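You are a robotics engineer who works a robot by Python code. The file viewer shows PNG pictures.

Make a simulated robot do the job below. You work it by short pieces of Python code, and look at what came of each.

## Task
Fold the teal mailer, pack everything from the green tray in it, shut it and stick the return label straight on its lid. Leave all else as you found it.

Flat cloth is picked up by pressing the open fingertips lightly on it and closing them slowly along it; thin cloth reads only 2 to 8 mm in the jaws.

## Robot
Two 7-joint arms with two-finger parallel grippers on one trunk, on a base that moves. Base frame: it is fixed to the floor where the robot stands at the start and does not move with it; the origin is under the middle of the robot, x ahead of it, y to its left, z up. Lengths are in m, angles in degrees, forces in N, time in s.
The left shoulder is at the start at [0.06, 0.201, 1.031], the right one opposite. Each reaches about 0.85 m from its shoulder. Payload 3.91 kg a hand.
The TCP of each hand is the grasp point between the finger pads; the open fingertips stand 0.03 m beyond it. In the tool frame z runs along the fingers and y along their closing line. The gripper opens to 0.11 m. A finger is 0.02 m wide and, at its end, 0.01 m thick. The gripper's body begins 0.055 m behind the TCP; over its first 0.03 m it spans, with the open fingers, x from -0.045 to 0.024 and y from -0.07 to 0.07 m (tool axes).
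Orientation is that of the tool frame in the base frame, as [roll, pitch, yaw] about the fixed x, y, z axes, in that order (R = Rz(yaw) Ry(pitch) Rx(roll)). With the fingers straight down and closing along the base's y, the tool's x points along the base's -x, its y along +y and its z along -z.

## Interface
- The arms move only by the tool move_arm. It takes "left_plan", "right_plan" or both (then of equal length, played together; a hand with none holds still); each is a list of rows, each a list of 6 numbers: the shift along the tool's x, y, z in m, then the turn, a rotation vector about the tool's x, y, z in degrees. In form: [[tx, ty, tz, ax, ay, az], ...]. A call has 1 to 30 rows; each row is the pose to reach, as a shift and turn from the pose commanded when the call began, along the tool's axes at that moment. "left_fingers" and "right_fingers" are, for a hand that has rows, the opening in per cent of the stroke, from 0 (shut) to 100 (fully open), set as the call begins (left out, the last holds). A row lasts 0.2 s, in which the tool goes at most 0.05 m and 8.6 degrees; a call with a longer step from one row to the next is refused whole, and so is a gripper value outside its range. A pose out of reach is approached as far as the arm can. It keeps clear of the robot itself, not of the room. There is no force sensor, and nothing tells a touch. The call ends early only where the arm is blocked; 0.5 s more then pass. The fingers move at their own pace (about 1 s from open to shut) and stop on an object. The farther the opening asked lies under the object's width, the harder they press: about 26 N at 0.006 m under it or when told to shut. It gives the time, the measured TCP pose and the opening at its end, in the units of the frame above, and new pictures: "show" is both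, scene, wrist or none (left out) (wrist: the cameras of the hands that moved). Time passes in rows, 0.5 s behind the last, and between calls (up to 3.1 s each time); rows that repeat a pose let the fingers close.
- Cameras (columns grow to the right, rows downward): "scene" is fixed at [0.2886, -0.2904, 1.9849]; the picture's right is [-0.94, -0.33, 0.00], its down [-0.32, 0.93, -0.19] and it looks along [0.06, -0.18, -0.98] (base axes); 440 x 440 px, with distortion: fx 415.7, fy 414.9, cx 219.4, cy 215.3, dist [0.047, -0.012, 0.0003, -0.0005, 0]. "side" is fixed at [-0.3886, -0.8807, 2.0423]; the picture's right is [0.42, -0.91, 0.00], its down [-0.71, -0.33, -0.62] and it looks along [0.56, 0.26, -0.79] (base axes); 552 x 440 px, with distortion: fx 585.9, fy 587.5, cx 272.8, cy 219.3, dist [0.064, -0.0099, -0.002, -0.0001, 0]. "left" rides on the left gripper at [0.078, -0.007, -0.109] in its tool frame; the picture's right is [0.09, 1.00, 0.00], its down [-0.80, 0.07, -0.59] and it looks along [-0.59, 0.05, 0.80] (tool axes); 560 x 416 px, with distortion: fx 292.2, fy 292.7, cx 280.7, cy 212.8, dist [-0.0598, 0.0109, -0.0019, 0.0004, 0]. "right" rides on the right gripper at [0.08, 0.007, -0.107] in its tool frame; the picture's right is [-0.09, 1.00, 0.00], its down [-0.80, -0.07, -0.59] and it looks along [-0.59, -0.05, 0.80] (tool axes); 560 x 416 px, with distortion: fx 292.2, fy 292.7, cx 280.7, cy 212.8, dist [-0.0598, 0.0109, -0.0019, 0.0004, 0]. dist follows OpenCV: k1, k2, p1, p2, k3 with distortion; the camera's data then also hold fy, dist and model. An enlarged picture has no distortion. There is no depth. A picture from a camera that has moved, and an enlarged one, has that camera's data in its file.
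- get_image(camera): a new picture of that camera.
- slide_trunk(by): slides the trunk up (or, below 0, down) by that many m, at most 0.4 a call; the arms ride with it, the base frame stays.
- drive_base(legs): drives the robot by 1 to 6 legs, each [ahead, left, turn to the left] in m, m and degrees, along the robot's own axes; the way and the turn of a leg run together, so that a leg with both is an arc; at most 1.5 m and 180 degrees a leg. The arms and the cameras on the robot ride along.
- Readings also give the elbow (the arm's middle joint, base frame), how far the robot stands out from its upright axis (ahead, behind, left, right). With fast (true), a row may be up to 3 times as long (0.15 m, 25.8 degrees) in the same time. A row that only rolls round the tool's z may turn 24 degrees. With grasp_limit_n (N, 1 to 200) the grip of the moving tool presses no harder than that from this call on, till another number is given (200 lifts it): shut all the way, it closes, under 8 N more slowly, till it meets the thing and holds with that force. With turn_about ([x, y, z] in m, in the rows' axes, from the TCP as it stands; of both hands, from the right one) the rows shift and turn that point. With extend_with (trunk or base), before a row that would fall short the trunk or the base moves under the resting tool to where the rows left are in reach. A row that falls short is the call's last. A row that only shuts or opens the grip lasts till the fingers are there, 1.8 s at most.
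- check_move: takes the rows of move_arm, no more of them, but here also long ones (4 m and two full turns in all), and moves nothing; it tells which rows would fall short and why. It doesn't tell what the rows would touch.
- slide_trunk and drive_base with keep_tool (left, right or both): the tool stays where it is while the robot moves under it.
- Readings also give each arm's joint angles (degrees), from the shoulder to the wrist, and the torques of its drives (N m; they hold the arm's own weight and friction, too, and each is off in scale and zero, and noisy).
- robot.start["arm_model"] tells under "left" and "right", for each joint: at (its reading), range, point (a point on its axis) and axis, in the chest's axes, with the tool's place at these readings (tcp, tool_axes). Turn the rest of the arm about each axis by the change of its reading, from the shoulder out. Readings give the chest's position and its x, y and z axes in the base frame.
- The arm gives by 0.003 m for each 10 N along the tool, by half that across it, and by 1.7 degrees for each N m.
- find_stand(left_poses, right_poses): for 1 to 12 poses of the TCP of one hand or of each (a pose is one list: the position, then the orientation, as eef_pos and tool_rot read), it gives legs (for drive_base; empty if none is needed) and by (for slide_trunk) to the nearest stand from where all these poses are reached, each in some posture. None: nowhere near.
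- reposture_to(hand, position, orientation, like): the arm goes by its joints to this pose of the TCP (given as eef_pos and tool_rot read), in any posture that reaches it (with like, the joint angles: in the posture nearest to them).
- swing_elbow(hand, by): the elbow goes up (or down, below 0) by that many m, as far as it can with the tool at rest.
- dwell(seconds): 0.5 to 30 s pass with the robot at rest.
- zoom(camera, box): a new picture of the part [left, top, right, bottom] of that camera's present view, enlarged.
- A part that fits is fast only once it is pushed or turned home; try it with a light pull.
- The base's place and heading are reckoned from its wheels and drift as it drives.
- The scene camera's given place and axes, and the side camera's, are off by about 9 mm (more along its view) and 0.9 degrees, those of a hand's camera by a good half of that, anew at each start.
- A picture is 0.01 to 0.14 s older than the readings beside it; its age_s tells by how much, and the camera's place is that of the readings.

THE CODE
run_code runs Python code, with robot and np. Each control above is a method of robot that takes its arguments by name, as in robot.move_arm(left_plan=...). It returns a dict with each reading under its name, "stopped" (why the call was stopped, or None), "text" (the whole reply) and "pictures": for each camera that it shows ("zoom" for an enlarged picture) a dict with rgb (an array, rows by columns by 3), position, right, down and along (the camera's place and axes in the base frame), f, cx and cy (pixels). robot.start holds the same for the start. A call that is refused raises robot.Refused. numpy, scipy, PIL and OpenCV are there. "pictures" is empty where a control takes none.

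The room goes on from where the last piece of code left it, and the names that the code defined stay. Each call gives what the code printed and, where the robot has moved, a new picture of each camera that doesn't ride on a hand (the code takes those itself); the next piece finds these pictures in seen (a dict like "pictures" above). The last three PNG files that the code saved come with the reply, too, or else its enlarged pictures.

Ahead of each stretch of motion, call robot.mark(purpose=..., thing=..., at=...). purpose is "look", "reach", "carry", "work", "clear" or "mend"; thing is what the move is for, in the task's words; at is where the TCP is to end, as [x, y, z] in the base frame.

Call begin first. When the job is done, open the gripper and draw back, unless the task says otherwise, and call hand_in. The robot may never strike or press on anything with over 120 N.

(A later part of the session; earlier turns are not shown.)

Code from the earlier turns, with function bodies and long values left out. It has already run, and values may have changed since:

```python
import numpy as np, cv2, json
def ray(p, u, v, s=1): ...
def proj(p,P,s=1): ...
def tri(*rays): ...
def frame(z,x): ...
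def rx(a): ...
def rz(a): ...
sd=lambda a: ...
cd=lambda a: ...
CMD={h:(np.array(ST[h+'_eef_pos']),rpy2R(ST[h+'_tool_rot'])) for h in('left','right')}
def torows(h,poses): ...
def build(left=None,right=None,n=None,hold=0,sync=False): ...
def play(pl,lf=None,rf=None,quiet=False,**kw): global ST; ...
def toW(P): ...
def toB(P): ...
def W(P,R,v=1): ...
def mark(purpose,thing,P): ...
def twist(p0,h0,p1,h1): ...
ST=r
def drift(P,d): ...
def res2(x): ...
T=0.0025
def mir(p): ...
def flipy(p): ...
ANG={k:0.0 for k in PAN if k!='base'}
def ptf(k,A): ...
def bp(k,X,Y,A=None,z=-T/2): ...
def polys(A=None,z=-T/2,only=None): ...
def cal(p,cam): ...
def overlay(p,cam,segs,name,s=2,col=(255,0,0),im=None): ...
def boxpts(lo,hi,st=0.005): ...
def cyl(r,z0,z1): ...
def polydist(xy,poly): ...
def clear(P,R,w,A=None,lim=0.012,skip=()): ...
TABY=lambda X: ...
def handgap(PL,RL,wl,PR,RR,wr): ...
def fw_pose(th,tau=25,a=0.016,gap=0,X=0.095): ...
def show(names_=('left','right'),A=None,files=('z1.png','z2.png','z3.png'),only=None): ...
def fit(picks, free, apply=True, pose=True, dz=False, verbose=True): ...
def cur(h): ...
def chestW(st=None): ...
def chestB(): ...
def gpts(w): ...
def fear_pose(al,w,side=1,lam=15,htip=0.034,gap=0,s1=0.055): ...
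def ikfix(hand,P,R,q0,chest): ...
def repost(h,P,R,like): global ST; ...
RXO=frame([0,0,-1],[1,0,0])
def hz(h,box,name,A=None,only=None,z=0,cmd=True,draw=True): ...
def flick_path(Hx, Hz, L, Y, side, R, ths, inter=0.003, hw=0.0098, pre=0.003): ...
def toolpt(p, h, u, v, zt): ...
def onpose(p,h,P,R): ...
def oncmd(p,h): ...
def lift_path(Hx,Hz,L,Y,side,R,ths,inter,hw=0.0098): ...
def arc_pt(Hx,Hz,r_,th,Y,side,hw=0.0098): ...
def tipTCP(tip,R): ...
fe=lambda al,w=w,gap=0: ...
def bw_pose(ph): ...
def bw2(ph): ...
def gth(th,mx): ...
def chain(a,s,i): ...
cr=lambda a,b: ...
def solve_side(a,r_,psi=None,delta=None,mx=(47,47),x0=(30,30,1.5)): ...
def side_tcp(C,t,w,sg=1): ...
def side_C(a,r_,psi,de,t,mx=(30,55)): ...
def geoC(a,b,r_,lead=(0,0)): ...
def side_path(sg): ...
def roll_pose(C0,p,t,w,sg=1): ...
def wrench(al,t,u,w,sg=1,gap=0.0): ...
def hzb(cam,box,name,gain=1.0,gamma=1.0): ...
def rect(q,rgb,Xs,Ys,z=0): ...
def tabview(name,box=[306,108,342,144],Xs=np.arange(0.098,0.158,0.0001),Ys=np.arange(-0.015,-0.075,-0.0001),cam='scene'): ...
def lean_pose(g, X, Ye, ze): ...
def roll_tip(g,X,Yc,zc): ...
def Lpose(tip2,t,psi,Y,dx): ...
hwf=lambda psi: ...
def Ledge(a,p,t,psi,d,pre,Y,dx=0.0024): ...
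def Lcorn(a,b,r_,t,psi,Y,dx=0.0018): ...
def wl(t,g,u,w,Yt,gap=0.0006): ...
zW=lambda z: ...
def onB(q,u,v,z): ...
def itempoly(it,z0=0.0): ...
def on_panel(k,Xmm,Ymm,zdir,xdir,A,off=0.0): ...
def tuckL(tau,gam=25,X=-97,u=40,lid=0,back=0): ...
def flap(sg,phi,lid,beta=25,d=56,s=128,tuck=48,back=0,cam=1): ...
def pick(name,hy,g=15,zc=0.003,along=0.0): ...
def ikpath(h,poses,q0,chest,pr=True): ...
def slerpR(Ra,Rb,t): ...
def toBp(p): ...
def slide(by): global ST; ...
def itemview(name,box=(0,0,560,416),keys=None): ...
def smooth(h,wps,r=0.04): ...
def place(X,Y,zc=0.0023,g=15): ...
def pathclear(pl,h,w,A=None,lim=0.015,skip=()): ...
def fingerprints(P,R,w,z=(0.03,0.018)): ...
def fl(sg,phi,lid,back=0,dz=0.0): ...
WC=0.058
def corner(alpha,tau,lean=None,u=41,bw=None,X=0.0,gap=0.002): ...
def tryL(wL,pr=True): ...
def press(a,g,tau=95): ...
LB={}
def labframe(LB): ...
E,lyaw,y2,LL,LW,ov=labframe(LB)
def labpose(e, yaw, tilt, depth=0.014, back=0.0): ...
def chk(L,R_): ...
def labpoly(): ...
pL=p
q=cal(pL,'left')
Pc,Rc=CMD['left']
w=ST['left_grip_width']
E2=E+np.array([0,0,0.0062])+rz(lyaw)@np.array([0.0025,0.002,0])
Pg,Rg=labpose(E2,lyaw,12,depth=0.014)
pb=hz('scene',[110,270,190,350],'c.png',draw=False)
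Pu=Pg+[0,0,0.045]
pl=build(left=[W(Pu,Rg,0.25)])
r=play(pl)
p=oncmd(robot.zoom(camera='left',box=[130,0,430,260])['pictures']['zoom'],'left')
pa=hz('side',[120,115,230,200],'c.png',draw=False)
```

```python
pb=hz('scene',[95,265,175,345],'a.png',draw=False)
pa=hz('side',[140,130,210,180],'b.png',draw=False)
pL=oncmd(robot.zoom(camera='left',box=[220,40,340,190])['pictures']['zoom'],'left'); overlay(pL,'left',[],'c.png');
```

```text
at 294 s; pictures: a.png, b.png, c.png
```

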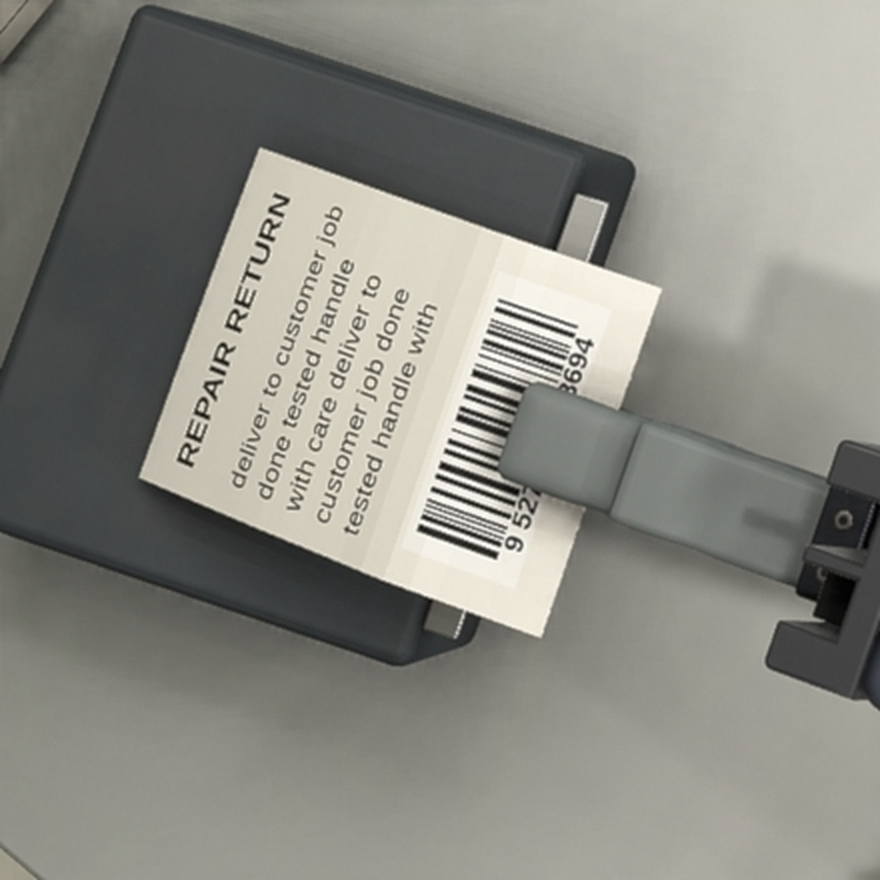

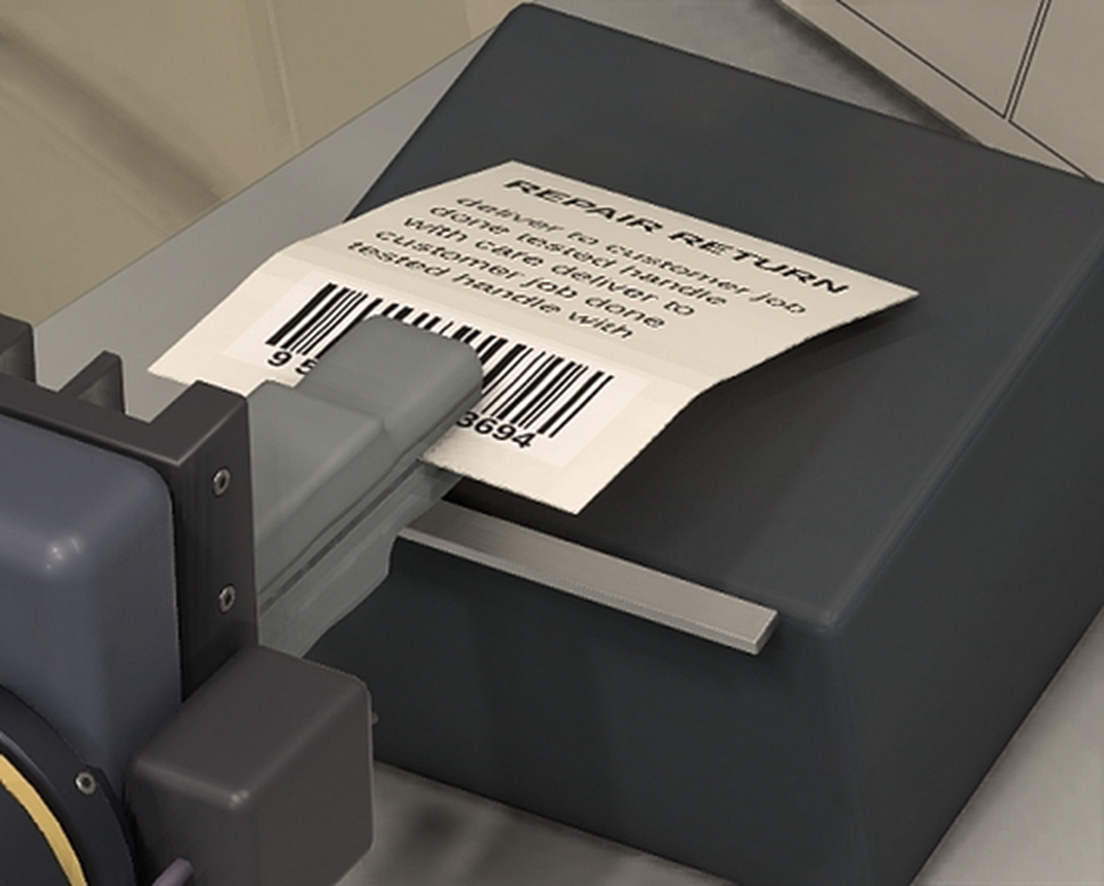

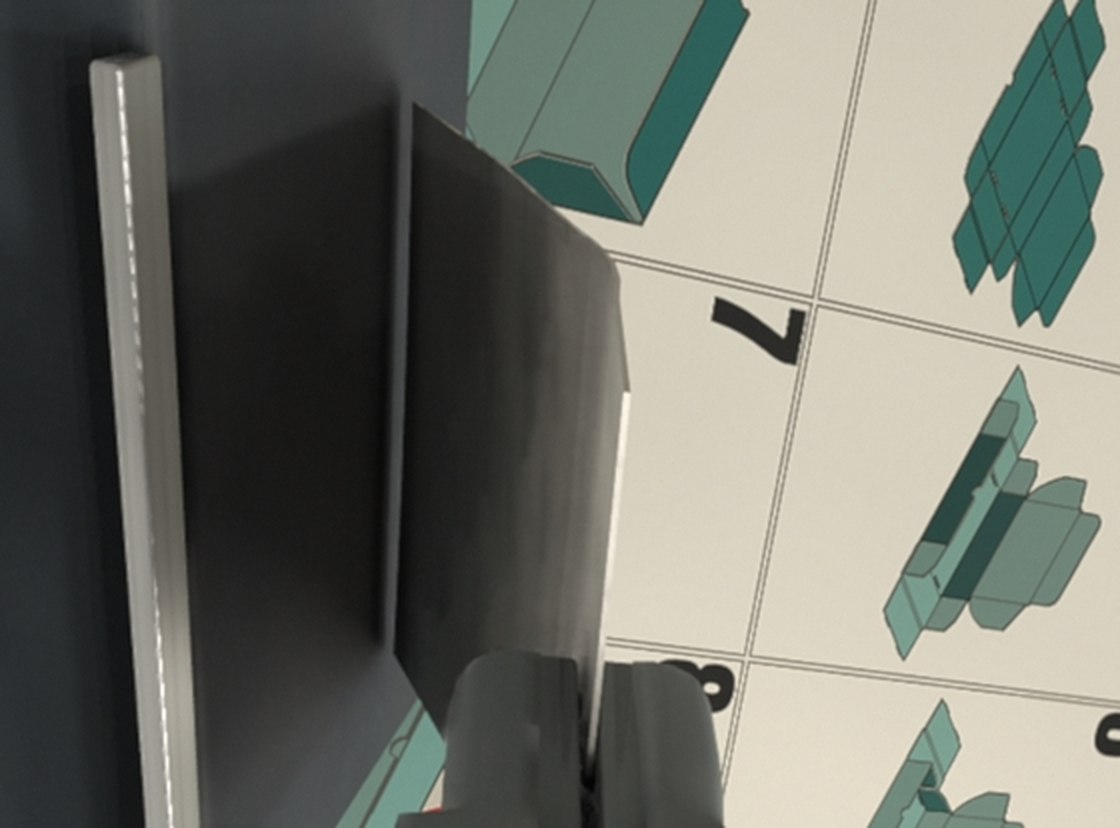

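```python
qa,qb=cal(pa,'side'),cal(pb,'scene'); LH={}; Pc,Rc=CMD['left']
for k,a,b in[('tl',(512,161),(139,478)),('tr',(920,293),(261,148)),('br',(577,514),(662,290)),('bl',(148,369),(543,638)),('kl',(285,248),(378,579)),('kr',(708,387),(498,232))]:
    t=tri(ray(qa,*a,2),ray(qb,*b,2)); LH[k]=t[0]; print(k,np.round(1000*toB(t[0]),1),np.round(t[1],4),'tool',np.round(1000*Rc.T@(t[0]-Pc),1))
for k,uv in(('tl',(414,103)),('tr',(395,653)),('bl',(628,391))):
    Lt=Rc.T@(LH[k]-Pc); print(k,np.round(1000*toolpt(pL,'left',*uv,Lt[2]),1))
c={k:toB(v) for k,v in LH.items()}
for a,b in(('bl','br'),('tl','tr'),('bl','tl'),('br','tr')):
    d=c[b]-c[a]; print(a,b,round(np.degrees(np.arctan2(d[1],d[0])),2),round(np.linalg.norm(d),4))
pb2=hz('scene',[235,85,345,200],'a.png',draw=False)
pa2=hz('side',[260,280,410,385],'b.png',draw=False)
```

```text
tl [-629.6  100.8   73.2] [0.0002 0.0002] tool [ 41.  -26.4 124.6]
tr [-557.7  126.7   72.8] [0.0004 0.0004] tool [-35.4 -26.8 124.7]
br [-522.6   29.5  118.3] [0.0005 0.0005] tool [-35.4  -3.7  14.1]
bl [-593.5    3.1  120. ] [0.0005 0.0005] tool [40.2 -2.3 13.1]
kl [-607.    39.9  111.1] [0.0008 0.0008] tool [40.4 -2.9 53.2]
kr [-535.5   66.4  110.1] [0.0005 0.0005] tool [-35.8  -3.7  54.2]
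tl [ 38.4 -23.5 124.6]
tr [-37.5 -23.7 124.7]
bl [38.1  0.1 13.1]
bl br 20.36 0.0757
tl tr 19.81 0.0764
bl tl 110.27 0.1141
br tr 109.85 0.1129
at 294 s; pictures: a.png, b.png
```

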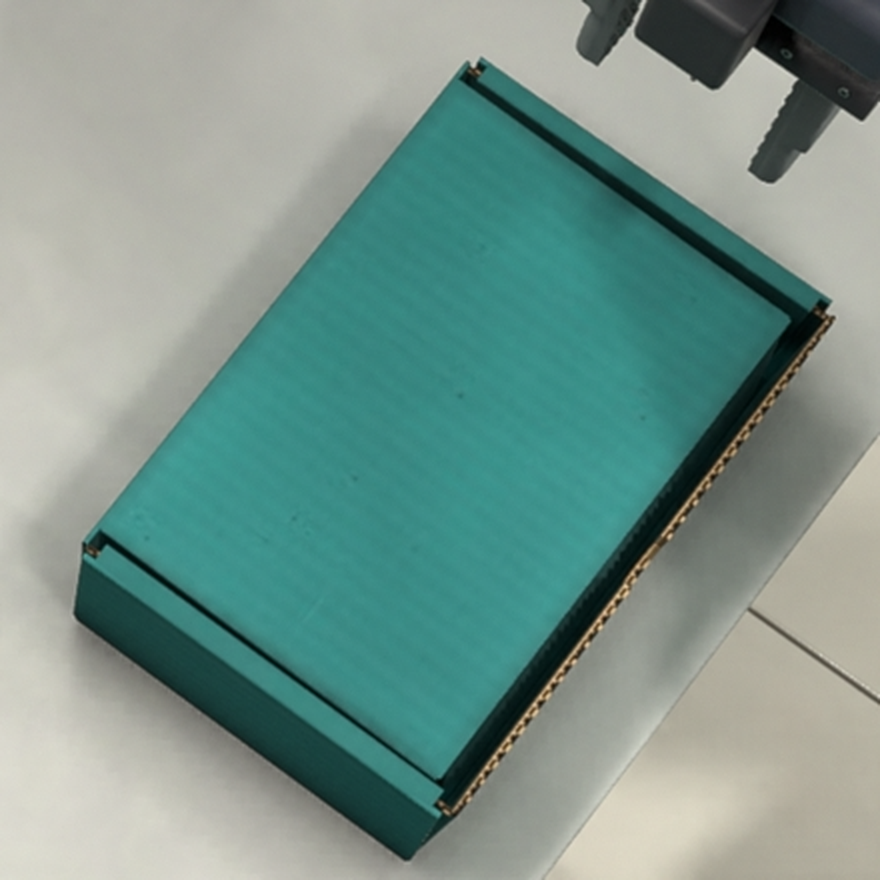

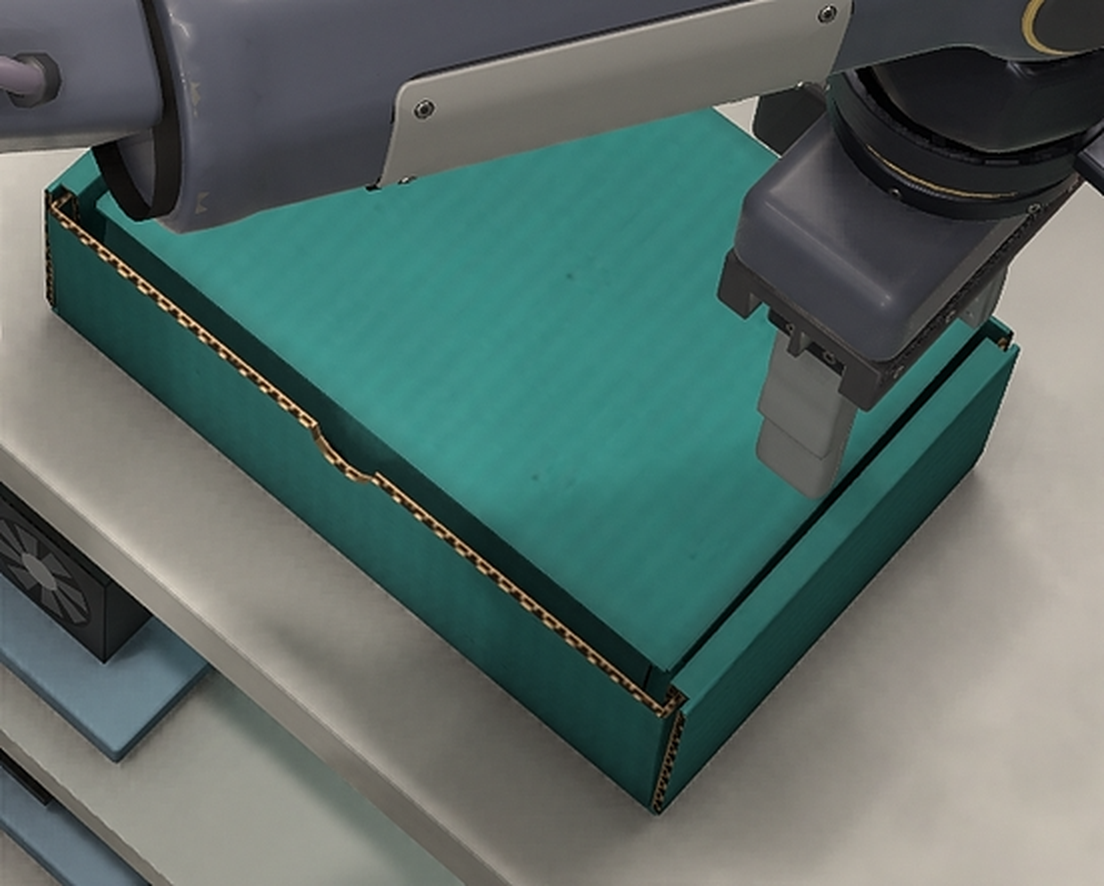

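```python
picks=[('scene',pb2,74,616,'oL',-116.3,75.5,-T),('scene',pb2,408,860,'oL',-116.3,-75.5,-T),('scene',pb2,84,556,'oL',-184.5,75.5,-T),('scene',pb2,440,811,'oL',-184.5,-75.5,-T),
('scene',pb2,484,58,'oR',184.5,75.5,-T/2),('scene',pb2,832,302,'oR',184.5,-75.5,-T/2),('scene',pb2,102,530,'lid',-105,142.5,-T),('scene',pb2,441,779,'lid',-105,287.7,-T),('scene',pb2,790,320,'lid',105,287.7,-T),('scene',pb2,465,78,'lid',105,142.5,-T),
('side',pa2,1018,348,'oR',184.5,75.5,-T),('side',pa2,657,812,'oR',116.3,-75.5,-T),('side',pa2,684,711,'oR',184.5,-75.5,-T),('side',pa2,668,670,'lid',105,287.7,-T),('side',pa2,98,209,'lid',-105,287.7,-T),('side',pa2,46,191,'oL',-184.5,-75.5,-T),('side',pa2,50,303,'oL',-116.3,-75.5,-T)]
s=fit(picks,['bw','lid','oL','oR'],apply=True)
print('alpha',180-ANG['bw']-ANG['lid'],'lid rear',bp('lid',0,142.5,z=-T),'front',bp('lid',0,287.7,z=-T))
for a,b in[((668,670),(790,320)),((98,209),(441,779)),((570,276),(460,396))]:
    t=tri(ray(cal(pa2,'side'),*a,2),ray(cal(pb2,'scene'),*b,2)); print(np.round(1000*toB(t[0]),1),np.round(t[1],4))
# card picture: label place on the lid, by homography of the box outline
src=np.float32([(322,514),(547,246),(664,364),(447,624)]); dst=np.float32([(-117.5,75.5),(117.5,75.5),(117.5,-75.5),(-117.5,-75.5)])
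Hm=cv2.getPerspectiveTransform(src,dst); print(cv2.perspectiveTransform(np.float32([[(433,413),(505,328),(595,415),(527,499)]]),Hm).round(1))
P0,R0=cur('left'); Ph,Rh=labpose([0.02,-0.052,0.13],0,12,depth=0.0165)
wL=smooth('left',[W(P0+[0.01,-0.015,0.022],R0,0.6),W([-0.30,-0.05,0.15],slerpR(R0,Rh,0.5)),W([-0.03,-0.066,0.145],Rh),W(Ph,Rh,0.6)],0.03)
plC=build(left=wL); print(len(plC['left']))
q=ST['left_joint angles']
for p in plC['left']:
    P,R=toBp(p); q,e1,e2,pp=ikfix('left',P,R,q,chestB()); print(np.round(P*1000),np.round(q),round(e1,4),'elbow',np.round(pp[3],2),'wr',np.round(pp[5],2),handgap(P,R,0.0,*cur('right'),WC))
r=robot.check_move(left_plan=torows('left',plC['left'])); print(r['text'])
```

```text
shift mm [-0.1 -2.1  0. ] yaw 0.06 {'bw': np.float64(88.0), 'lid': np.float64(94.5), 'oL': np.float64(90.6), 'oR': np.float64(90.2)} res mm [0.4 1.  0.8 1.1 1.4 0.2 1.8 0.  0.9 1.9 0.5 1.6 0.8 1.6 1.  0.8 0.9]
alpha -2.4875746492871826 lid rear [0.     0.0766 0.0682] front [ 0.     -0.0684  0.0619]
[104.9 -67.2  61.7] [0.0006 0.0006]
[-104.5  -68.1   60.9] [0.0003 0.0003]
[10.   7.2 64.3] [0.0002 0.0002]
[[[-17.3  57.8]
  [ 57.9  57.3]
  [ 58.3 -56.5]
  [-16.4 -58. ]]]
17
[-548.    4.  131.] [  97.  103.  107.  111. -159.   43.  -52.] 0.0 elbow [-0.52 -0.47  0.06] wr [-0.48 -0.19  0.17] 506.5
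[-531.   -8.  145.] [  98.  103.  107.  115. -159.   47.  -51.] 0.0 elbow [-0.52 -0.48  0.06] wr [-0.46 -0.2   0.19] 494.9
[-492.  -16.  148.] [  97.  106.  107.  121. -161.   52.  -51.] 0.0008 elbow [-0.51 -0.47  0.04] wr [-0.43 -0.21  0.19] 466.4
[-451.  -23.  148.] [  94.  114.  109.  127. -161.   58.  -57.] 0.0073 elbow [-0.48 -0.45  0.01] wr [-0.4  -0.22  0.19] 435.0
[-411.  -30.  149.] [  92.  115.  107.  132. -161.   63.  -55.] 0.0178 elbow [-0.47 -0.44  0.  ] wr [-0.36 -0.23  0.19] 404.6
[-370.  -38.  149.] [  89.  115.  102.  137. -161.   68.  -51.] 0.0343 elbow [-0.47 -0.43  0.  ] wr [-0.33 -0.24  0.2 ] 375.6
[-329.  -45.  150.] [  86.  115.   97.  141. -161.   75.  -47.] 0.0552 elbow [-0.47 -0.41  0.  ] wr [-0.29 -0.25  0.2 ] 343.3
[-288.  -50.  150.] [  80.  105.   88.  145. -161.   82.  -32.] 0.0758 elbow [-0.5  -0.38  0.05] wr [-0.25 -0.26  0.2 ] 306.3
[-247.  -53.  149.] [  62.   70.   65.  145. -161.   92.   11.] 0.0641 elbow [-0.52 -0.28  0.25] wr [-0.22 -0.26  0.2 ] 269.1
[-205.  -56.  148.] [  29.   50.   36.  142. -161.   94.   46.] 0.0209 elbow [-0.41 -0.21  0.4 ] wr [-0.18 -0.26  0.19] 233.0
[-164.  -58.  147.] [  19.   53.   35.  140. -161.   98.   47.] 0.0012 elbow [-0.37 -0.19  0.4 ] wr [-0.15 -0.26  0.19] 198.5
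[-123.  -61.  147.] [  13.   58.   37.  138. -157.  102.   45.] 0.0 elbow [-0.33 -0.16  0.39] wr [-0.11 -0.26  0.19] 166.6
[-81. -63. 146.] [   7.   62.   39.  134. -154.  105.   44.] 0.0 elbow [-0.3  -0.15  0.38] wr [-0.07 -0.26  0.19] 133.7
[-41. -65. 145.] [   1.   66.   40.  130. -152.  106.   42.] 0.0 elbow [-0.26 -0.14  0.37] wr [-0.04 -0.27  0.19] 103.3
[-11. -66. 140.] [  -3.   70.   41.  125. -151.  107.   41.] 0.0 elbow [-0.24 -0.14  0.36] wr [-0.01 -0.27  0.18] 81.6
[ 12. -65. 135.] [  -6.   73.   41.  122. -150.  108.   41.] 0.0 elbow [-0.21 -0.13  0.35] wr [ 0.01 -0.27  0.18] 62.9
[ 20. -65. 133.] [  -7.   74.   41.  120. -150.  108.   40.] 0.0 elbow [-0.21 -0.13  0.34] wr [ 0.02 -0.27  0.18] 57.0
left hand would fall short: row 5, 6, 7, 8, 9, 10, 11, 12, 13, 14, 15, 16, 17 (row 5: joint 2, 5 at its end (1 is at the shoulder); short by 0.012 m and 0.0 degrees; another posture of the arm reaches the last pose; with extend_with the robot looks for a place from which the rows are in reach)
at 294 s; pictures: scene, side
```

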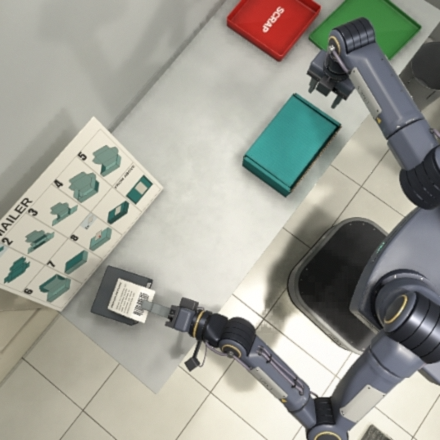

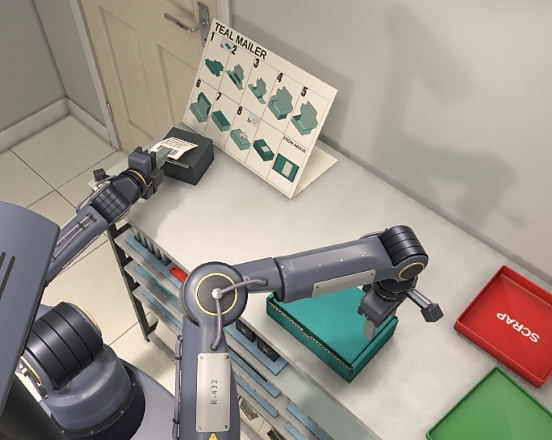

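```python
def carrypath(tilt,yaw,z,Y):
    Rm=labpose([0,0,0],yaw,tilt)[1]; Rm2=labpose([0,0,0],yaw*0.7,(tilt+12)/2)[1]
    return smooth('left',[W(P0+[0.012,-0.010,0.03],slerpR(R0,Rm,0.2),0.7),W([-0.42,Y,z],Rm),W([-0.28,Y,z],Rm),W([-0.13,(Y-0.066)/2,(z+0.15)/2+0.01],Rm2),W([-0.015,-0.066,0.15],Rh),W(Ph,Rh,0.6)],0.04)
res=[]
for tilt,yaw,z,Y in[(20,20,0.17,0.0),(20,28,0.17,0.0),(26,20,0.18,0.0),(26,28,0.18,0.0),(32,22,0.19,0.0),(32,30,0.19,0.0),(20,20,0.2,0.02),(38,25,0.2,0.0)]:
    pl=build(left=carrypath(tilt,yaw,z,Y)); r=robot.check_move(left_plan=torows('left',pl['left']))
    q=ST['left_joint angles']; Q=[]
    for p in pl['left']:
        q,e1,e2,pp=ikfix('left',*toBp(p),q,chestB()); Q.append(np.r_[q,e1])
    Q=np.array(Q); print((tilt,yaw,z,Y),len(Q),r['text'][:110],'| min q5',Q[:,4].min().round(),'max q2',Q[:,1].max().round(),'e',Q[:,7].max().round(4),'maxstep',np.abs(np.diff(Q[:,:7],axis=0)).max().round(),Q[-1,:7].round())
```

```text
(20, 20, 0.17, 0.0) 17 every row is in reach | min q5 -161.0 max q2 103.0 e 0.007 maxstep 15.0 [   0.   80.   49.  120. -158.  112.   31.]
(20, 28, 0.17, 0.0) 17 every row is in reach | min q5 -161.0 max q2 103.0 e 0.0131 maxstep 17.0 [  -2.   78.   46.  120. -156.  111.   34.]
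(26, 20, 0.18, 0.0) 17 every row is in reach | min q5 -161.0 max q2 102.0 e 0.0032 maxstep 11.0 [   0.   80.   49.  120. -158.  112.   31.]
(26, 28, 0.18, 0.0) 17 every row is in reach | min q5 -161.0 max q2 103.0 e 0.0032 maxstep 13.0 [  -0.   79.   48.  120. -157.  112.   32.]
(32, 22, 0.19, 0.0) 18 every row is in reach | min q5 -159.0 max q2 102.0 e 0.0023 maxstep 12.0 [   0.   80.   49.  120. -158.  112.   31.]
(32, 30, 0.19, 0.0) 18 every row is in reach | min q5 -159.0 max q2 102.0 e 0.0013 maxstep 14.0 [  -0.   80.   48.  120. -158.  112.   31.]
(20, 20, 0.2, 0.02) 18 every row is in reach | min q5 -161.0 max q2 103.0 e 0.0023 maxstep 11.0 [   0.   80.   49.  120. -158.  112.   31.]
(38, 25, 0.2, 0.0) 18 every row is in reach | min q5 -158.0 max q2 102.0 e 0.0006 maxstep 13.0 [   0.   80.   49.  120. -158.  112.   31.]
at 294 s; pictures: scene, side
```

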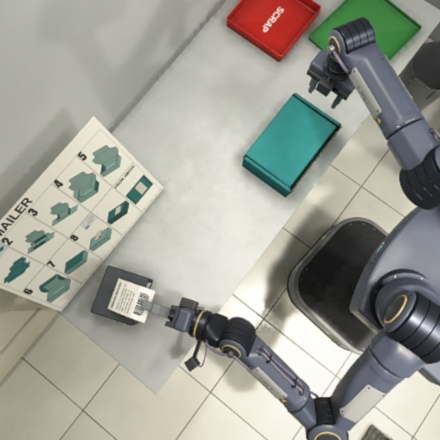

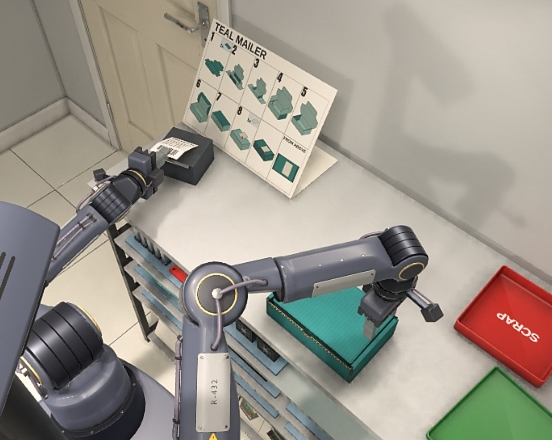

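```python
XL,YF=0.0206,0.0585
def lidz(Y): return 0.0685+(Y-0.0766)*0.035
def kinkpose(Yk,zk,tilt,X=XL,yaw=0.0):
    z=rz(yaw)@np.array([0,cd(tilt),-sd(tilt)]); R=frame(z,rz(yaw)@np.array([-1,0,0])); return np.array([X,Yk,zk])-R@np.array([0.0004,0,0.0538]),R
def laypose(psi,tilt,dz=0.0,**k): return kinkpose(YF-0.074*cd(psi),lidz(YF)+0.0005+0.074*sd(psi)+dz,tilt,**k)
Ph,Rh=laypose(36,19,dz=0.012); print(Ph)
Rm=labpose([0,0,0],21,26)[1]; Rm2=labpose([0,0,0],13,23)[1]
wL=smooth('left',[W(P0+[0.012,-0.010,0.032],slerpR(R0,Rm,0.15),0.7),W([-0.42,0.0,0.182],Rm,0.85),W([-0.28,0.0,0.182],Rm,0.85),W([-0.13,-0.03,0.177],Rm2,0.85),W([-0.01,-0.052,0.162],Rh,0.8),W(Ph,Rh,0.5)],0.04)
plC=build(left=wL); print(len(plC['left']))
lay=[laypose(p,t) for p,t in[(36,19),(27,19.5),(18,20.5),(8,21.5),(-2,22.5)]]
print([np.round(p[0]*1000) for p in lay],{k:float(v) for k,v in clear(*lay[-1],0.0,lim=0.012).items()})
WP=0.027
def presspose(Yc,dz,X=XL): R=rx(2)@RXO; return np.array([X,Yc,lidz(Yc)+dz])-0.03*R[:,2],R
print(handgap(*lay[-1],0.0,*presspose(0.023,0),WP))
L=plC['left']+[W(*p)[:2] for p in lay]; Rr=[CMD['right']]*len(L)
chk(L+[L[-1]]*2,Rr+[W(*presspose(0.025,0.03))[:2],W(*presspose(0.023,-0.008))[:2]])
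q=ST['left_joint angles']
for p in L:
    q,e1,e2,pp=ikfix('left',*toBp(p),q,chestB()); P,R=toBp(p); print(np.round(P*1000),np.round(q),round(e1,4),'elbow',np.round(pp[3],2),'far end',np.round(1000*(P+R@np.array([0,-0.0235,0.1246]))))
```

```text
[ 0.021  -0.0522  0.1414]
20
[array([ 21., -52., 129.]), array([ 21., -58., 120.]), array([ 21., -62., 110.]), array([ 21., -65.,  98.]), array([ 21., -65.,  86.])] {('fp', 'lid'): 11.7, ('fm', 'fw'): 10.2, ('fm', 'lid'): 2.6, ('fm', 'tuck'): 11.6}
29.5
every row is in reach
[-548.    5.  134.] [  97.  103.  107.  111. -159.   44.  -52.] 0.0 elbow [-0.52 -0.47  0.06] far end [-588.  115.   84.]
[-532.   -1.  154.] [  96.   99.  108.  114. -156.   51.  -50.] 0.0 elbow [-0.53 -0.46  0.08] far end [-571.  107.  100.]
[-501.   -1.  165.] [  92.   97.  109.  118. -155.   61.  -47.] 0.0 elbow [-0.54 -0.44  0.09] far end [-539.  103.  104.]
[-467.   -1.  172.] [  88.   95.  109.  121. -154.   70.  -44.] 0.0 elbow [-0.54 -0.41  0.1 ] far end [-504.  100.  105.]
[-432.   -0.  178.] [  82.   93.  109.  123. -154.   79.  -40.] 0.0 elbow [-0.54 -0.38  0.11] far end [-469.   97.  106.]
[-397.   -0.  182.] [  77.   93.  107.  125. -154.   87.  -36.] 0.0 elbow [-0.53 -0.35  0.11] far end [-434.   95.  106.]
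[-362.    0.  182.] [  72.   93.  105.  127. -157.   93.  -32.] 0.0 elbow [-0.52 -0.32  0.12] far end [-399.   95.  106.]
[-327.    0.  182.] [  66.   93.  102.  128. -160.   98.  -28.] 0.0 elbow [-0.51 -0.29  0.12] far end [-364.   95.  106.]
[-292.   -1.  182.] [  60.   92.   99.  129. -161.  103.  -23.] 0.0 elbow [-0.49 -0.26  0.13] far end [-328.   94.  106.]
[-257.   -5.  181.] [  55.   89.   94.  129. -161.  106.  -18.] 0.0 elbow [-0.48 -0.24  0.15] far end [-292.   91.  106.]
[-223.  -11.  180.] [  49.   88.   91.  130. -161.  109.  -13.] 0.0 elbow [-0.46 -0.21  0.16] far end [-255.   87.  106.]
[-189.  -18.  179.] [  43.   87.   87.  130. -161.  112.   -8.] 0.0004 elbow [-0.44 -0.19  0.18] far end [-218.   82.  106.]
[-154.  -25.  178.] [  37.   82.   81.  129. -157.  112.    1.] 0.0027 elbow [-0.41 -0.17  0.22] far end [-180.   77.  106.]
[-121.  -32.  175.] [  30.   79.   75.  129. -154.  112.    8.] 0.0016 elbow [-0.39 -0.15  0.24] far end [-142.   72.  106.]
[-88. -38. 172.] [  24.   79.   72.  128. -154.  112.   11.] 0.0006 elbow [-0.36 -0.14  0.25] far end [-104.   68.  104.]
[-56. -44. 168.] [  20.   81.   70.  126. -156.  112.   11.] 0.0 elbow [-0.33 -0.13  0.25] far end [-66.  64. 102.]
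[-26. -49. 163.] [  16.   83.   68.  125. -158.  111.   12.] 0.0 elbow [-0.31 -0.12  0.25] far end [-29.  61.  99.]
[ -1. -52. 155.] [  12.   85.   66.  122. -160.  111.   12.] 0.0 elbow [-0.29 -0.12  0.24] far end [-2. 58. 92.]
[ 15. -52. 145.] [  10.   87.   64.  120. -161.  111.   13.] 0.0 elbow [-0.27 -0.12  0.24] far end [15. 58. 82.]
[ 21. -52. 141.] [   9.   87.   64.  119. -161.  111.   14.] 0.0 elbow [-0.26 -0.12  0.24] far end [21. 58. 79.]
[ 21. -52. 129.] [   8.   87.   61.  118. -161.  110.   17.] 0.0 elbow [-0.26 -0.12  0.24] far end [21. 58. 67.]
[ 21. -58. 120.] [   8.   88.   59.  119. -161.  111.   18.] 0.0 elbow [-0.26 -0.12  0.24] far end [21. 51. 56.]
[ 21. -62. 110.] [   8.   89.   59.  119. -161.  111.   19.] 0.0 elbow [-0.25 -0.12  0.23] far end [21. 46. 44.]
[ 21. -65.  98.] [   8.   90.   57.  119. -161.  111.   20.] 0.0 elbow [-0.25 -0.12  0.23] far end [21. 42. 31.]
[ 21. -65.  86.] [   9.   90.   56.  118. -161.  110.   21.] 0.0 elbow [-0.25 -0.12  0.22] far end [21. 41. 17.]
at 294 s; pictures: scene, side
```

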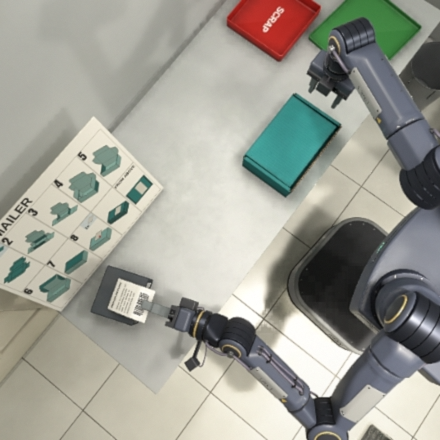

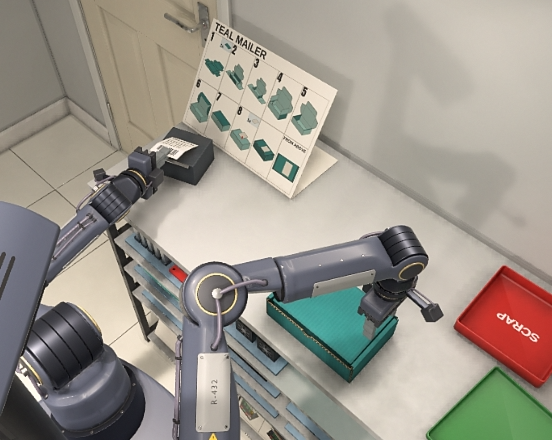

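```python
mark('carry','return label',toW(lay[-1][0]))
r=play(plC)
print(np.round(toB(ST['left_elbow']),3),np.round(toB(ST['right_elbow']),3))
def target(): return [[toW([XL+a*0.038,YF-b*0.114,lidz(YF-b*0.114)-0.001]) for a,b in[(-1,0),(1,0),(1,1),(-1,1),(-1,0)]]]
def held():
    P,R=CMD['left']; return [[P+R@np.array([s*0.038+0.0004,y,z]) for s,y,z in[(1,0,0.0138),(1,0,0.0538),(1,-0.0225,0.1246),(-1,-0.0225,0.1246),(-1,0,0.0538),(-1,0,0.0138),(1,0,0.0138)]]]
def labview(cam,box,name,h=True):
    p=robot.zoom(camera=cam,box=box)['pictures']['zoom']
    if cam in CMD: p=oncmd(p,cam)
    im=overlay(p,cam,target()+polys(only=['lid'],z=-T),None); overlay(p,cam,held() if h else [],name,col=(0,0,255),im=im); return p
pb=labview('scene',[235,85,345,200],'a.png'); pL=labview('left',[130,0,430,260],'b.png'); pR=labview('right',[130,0,460,260],'c.png')
```

```text
t 298.4 stopped None
left B [ 20.5 -52.4 141. ] meas-cmd mm [-0.5 -0.1 -0.4] deg [-0.   -0.    0.07] w 0.0001 q [-8.6, 64.7, 40.1, 119.6, -138.5, 96.1, 40.8] tau [-4.0, -14.55, 4.49, -1.6, -0.81, 0.56, -0.26]
right B [110.5   1.1 169.9] meas-cmd mm [ 0.4 -0.9 -0.1] deg [-0.5  -0.    0.13] w 0.0587 q [-53.4, 77.6, -91.3, 76.3, -120.2, -86.3, 61.5] tau [-4.94, -15.59, -4.85, -3.12, 0.0, -0.05, 0.0]
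chest [-0.2523, -0.53, 1.1197]
[-0.215 -0.152  0.392] [-0.036 -0.273  0.401]
at 298 s; pictures: scene, side, a.png, b.png, c.png
```

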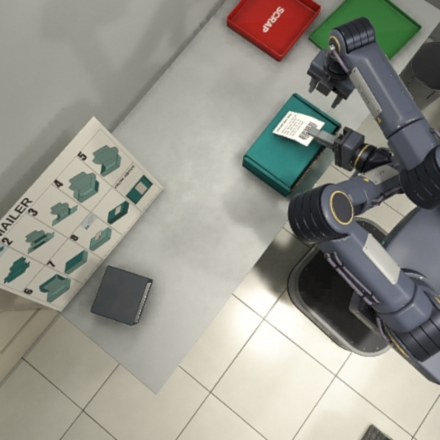

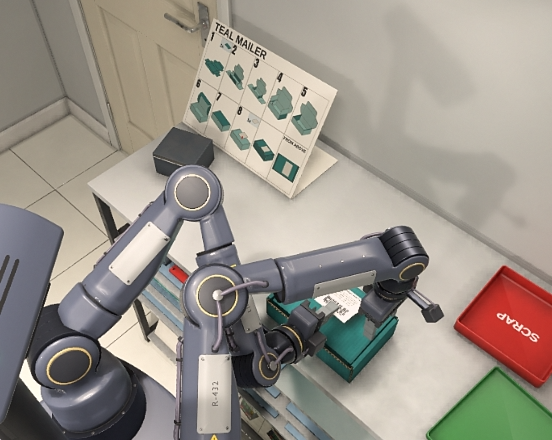

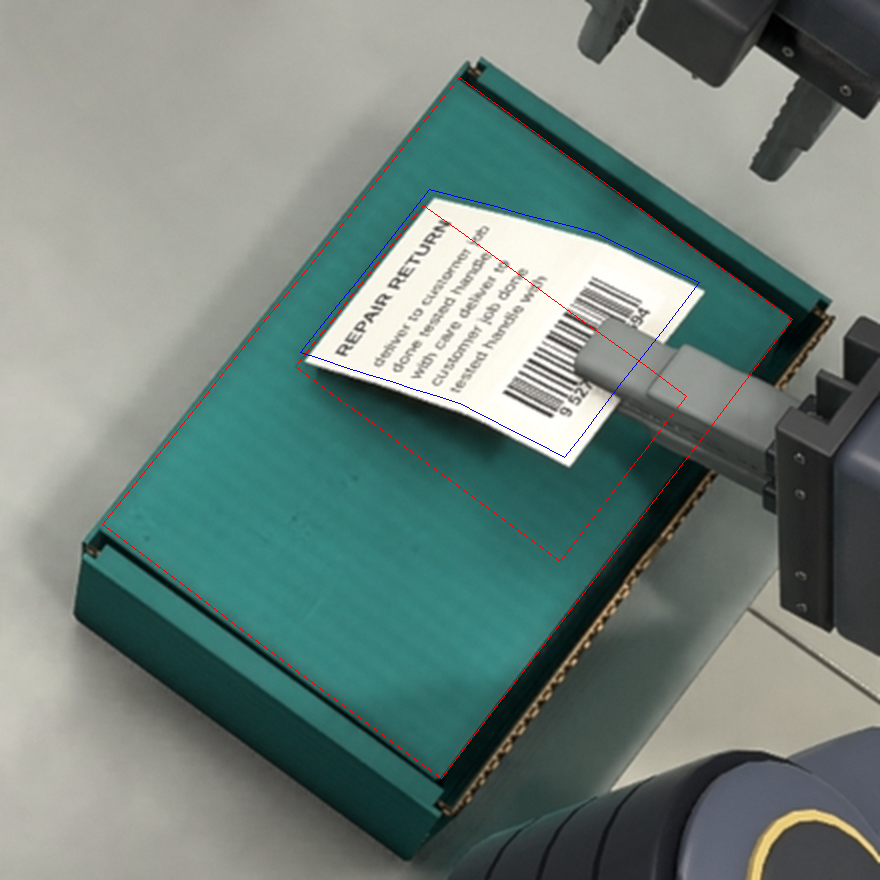

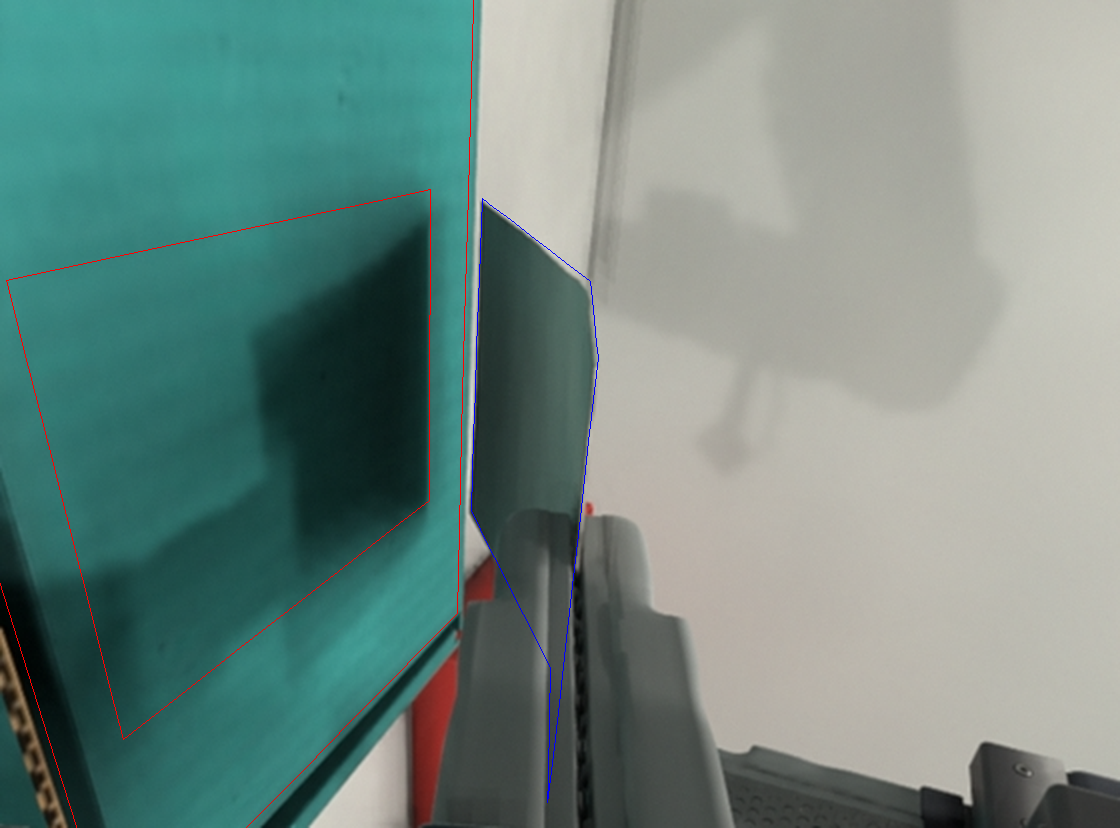

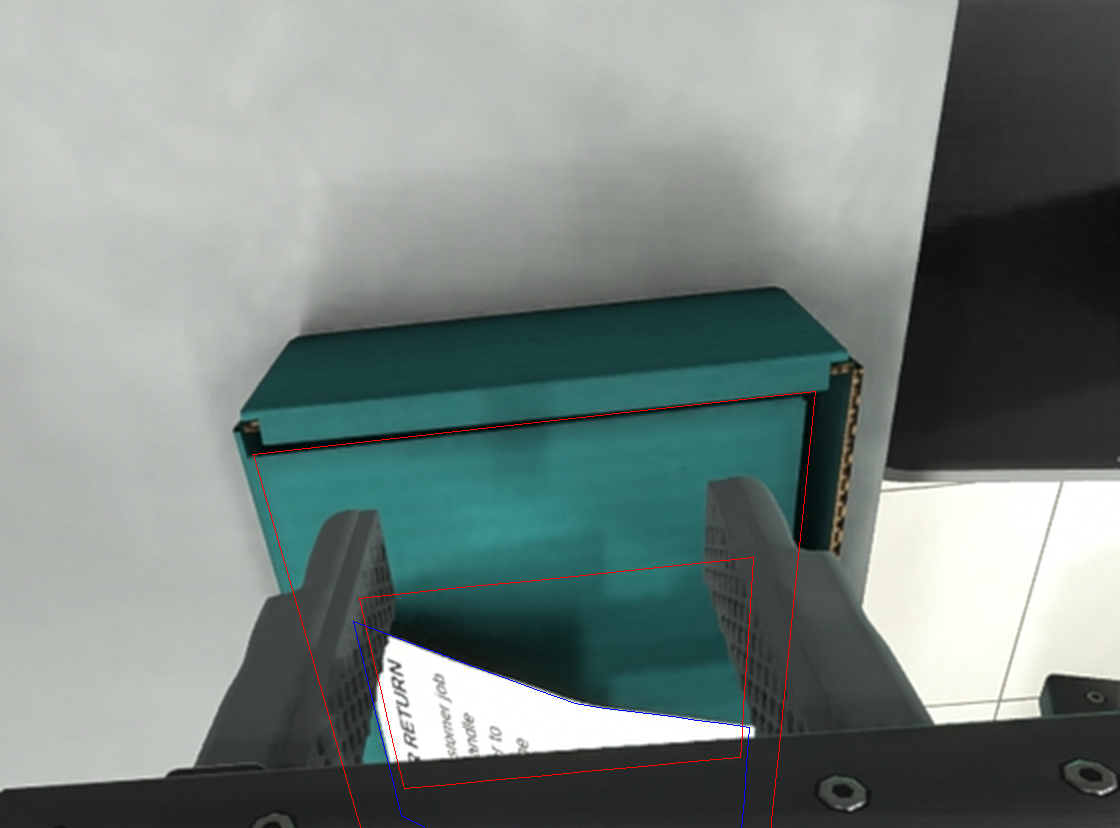

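```python
pa=labview('side',[300,275,380,340],'a.png')
pb=hz('scene',[265,100,335,170],'b.png',draw=False)
```

```text
at 298 s; pictures: a.png, b.png
```

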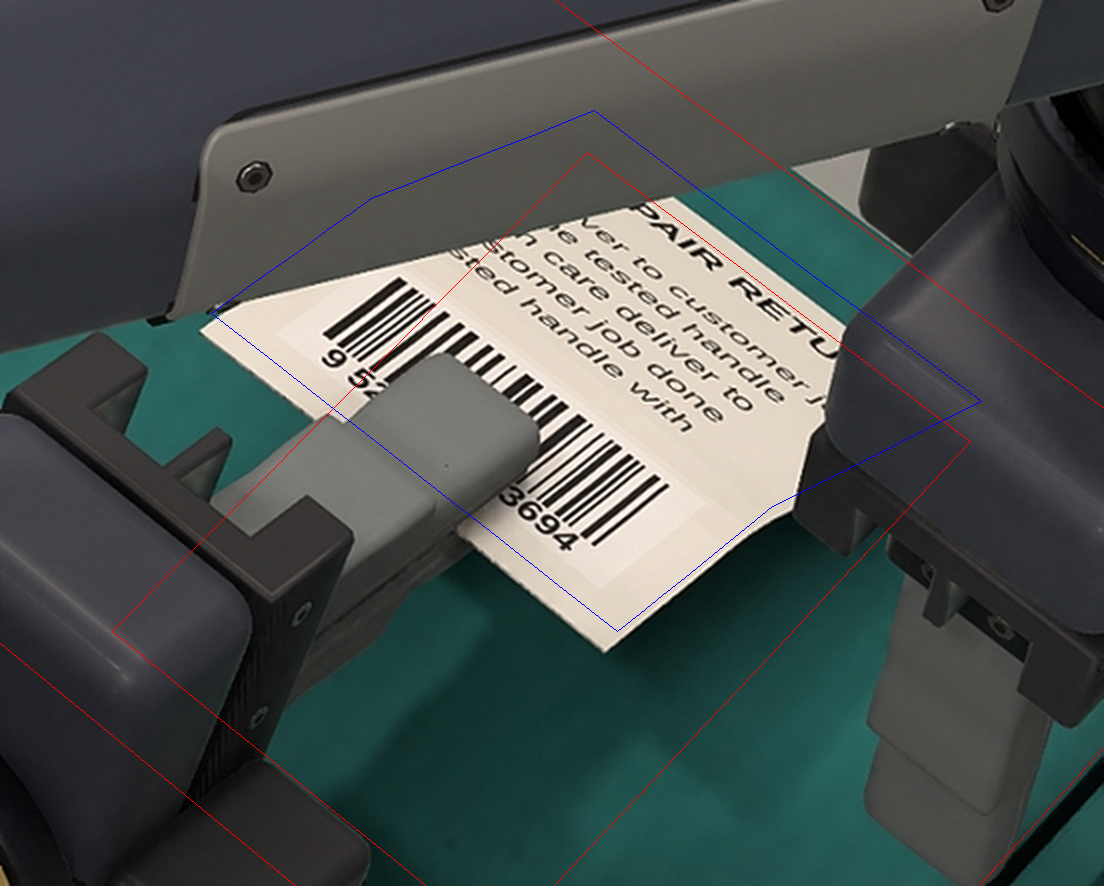

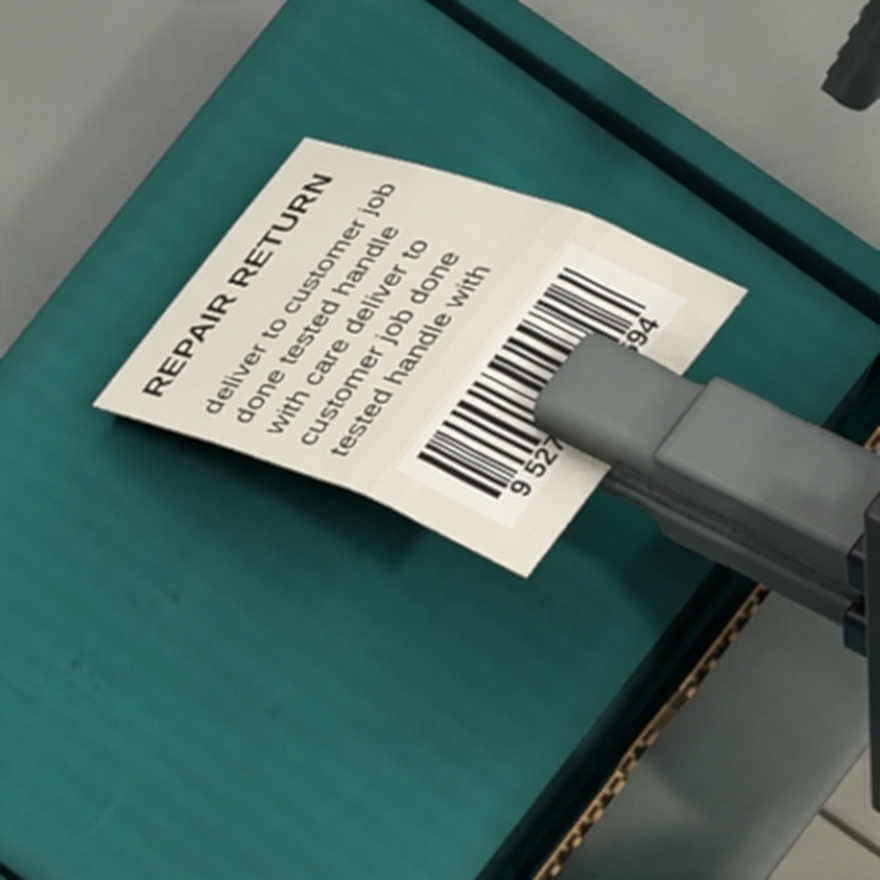

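```python
qa,qb=cal(pa,'side'),cal(pb,'scene'); Hd=held()[0]; D=[]
for a,b,m in[((200,329),(527,578),Hd[0]),((605,653),(748,290),Hd[5])]:
    t=tri(ray(qa,*a,2),ray(qb,*b,2)); D.append(toB(t[0])-toB(m)); print(np.round(1000*toB(t[0]),1),np.round(1000*D[-1],1),np.round(t[1],4))
f1,f2=onB(qb,93,405,toB(Hd[2])[2]+D[0][2]),onB(qb,305,137,toB(Hd[2])[2]+D[0][2]); print(np.round(f1*1000,1),np.round(f2*1000,1),'yaw',np.degrees(np.arctan2(*(f2-f1)[[1,0]])))
for a,b in[((0,355),(287,0))]:
    g1,g2=onB(qb,*a,0.0672),onB(qb,*b,0.0672); print('lid rear edge',np.round(g1*1000,1),np.round(g2*1000,1),np.degrees(np.arctan2(*(g2-g1)[[1,0]])))
```

```text
[-17.8 -41.8 134.8] [-0.4 -2.6 -2.1] [0.0005 0.0005]
[ 58.6 -41.8 134. ] [-0.  -2.6 -2.9] [0.0002 0.0002]
[-18.   55.4  77.5] [58.  55.5 77.5] yaw 0.11784524759226289
lid rear edge [-16.9  79.2  67.2] [86.2 78.7 67.2] -0.2987479791121445
at 298 s; pictures: none, as the robot has not moved
```

```python
OFF=np.array([0.0002,0.0026,0.0015])
lay=[(P+OFF,R) for P,R in [laypose(p,t) for p,t in[(36,19),(27,19.5),(18,20.5),(8,21.5),(-2,22.5)]]]
pL_=build(left=[W(P,R,0.2) for P,R in lay])['left']; print(len(pL_))
Pw0,Rw0=cur('right')
pR_=build(right=smooth('right',[W([0.05,0.02,0.16],presspose(0.023,0)[1],0.7),W(*presspose(0.023,0.022),0.6)],0.02))['right']; print(len(pR_))
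n=len(pL_)+3
pl={'left':pL_+[pL_[-1]]*3,'right':[CMD['right']]*(n-len(pR_))+pR_}
for a,b in zip(pl['left'],pl['right']): print(np.round(1000*toB(a[0])),np.round(1000*toB(b[0])),handgap(*toBp(a),0,*toBp(b),0.04))
r=chk(pl['left']+[pl['left'][-1]],pl['right']+[W(*presspose(0.023,-0.008))[:2]])
assert 'every row' in r['text']
mark('carry','return label',toW(lay[-1][0]))
r=play(pl,rf=100*WP/0.11)
pb=labview('scene',[255,90,345,180],'a.png',h=False); pL=labview('left',[130,0,430,260],'b.png',h=False); pR=labview('right',[130,0,460,260],'c.png',h=False)
```

```text
9
6
[ 21. -52. 139.] [110.   2. 170.] 43.0
[ 21. -50. 132.] [110.   2. 170.] 43.3
[ 21. -53. 126.] [110.   2. 170.] 45.7
[ 21. -57. 119.] [110.   2. 170.] 49.1
[ 21. -59. 112.] [110.   2. 170.] 52.9
[ 21. -61. 105.] [110.   2. 170.] 57.2
[ 21. -62.  97.] [102.   4. 169.] 56.3
[ 21. -62.  90.] [ 79.  11. 165.] 51.3
[ 21. -63.  88.] [ 54.  18. 158.] 47.9
[ 21. -63.  88.] [ 37.  21. 142.] 34.1
[ 21. -63.  88.] [ 25.  22. 125.] 25.1
[ 21. -63.  88.] [ 21.  22. 119.] 24.1
every row is in reach
t 301.1 stopped None
left B [ 20.4 -62.8  87.5] meas-cmd mm [-0.8 -0.2 -0.4] deg [ 0.1   0.1  -0.03] w 0.0001 q [-8.9, 71.3, 36.1, 118.7, -140.7, 96.2, 45.0] tau [-4.43, -15.06, 4.37, -1.25, -0.89, 0.58, -0.25]
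right B [ 19.   21.6 118.9] meas-cmd mm [-1.6 -0.3  0.3] deg [0.   0.   0.07] w 0.0264 q [-56.9, 85.3, -86.1, 70.9, -114.7, -81.3, 72.8] tau [-5.21, -17.4, -5.16, -2.15, 0.02, 0.08, 0.02]
chest [-0.2522, -0.5297, 1.1197]
at 301 s; pictures: scene, side, a.png, b.png, c.png
```

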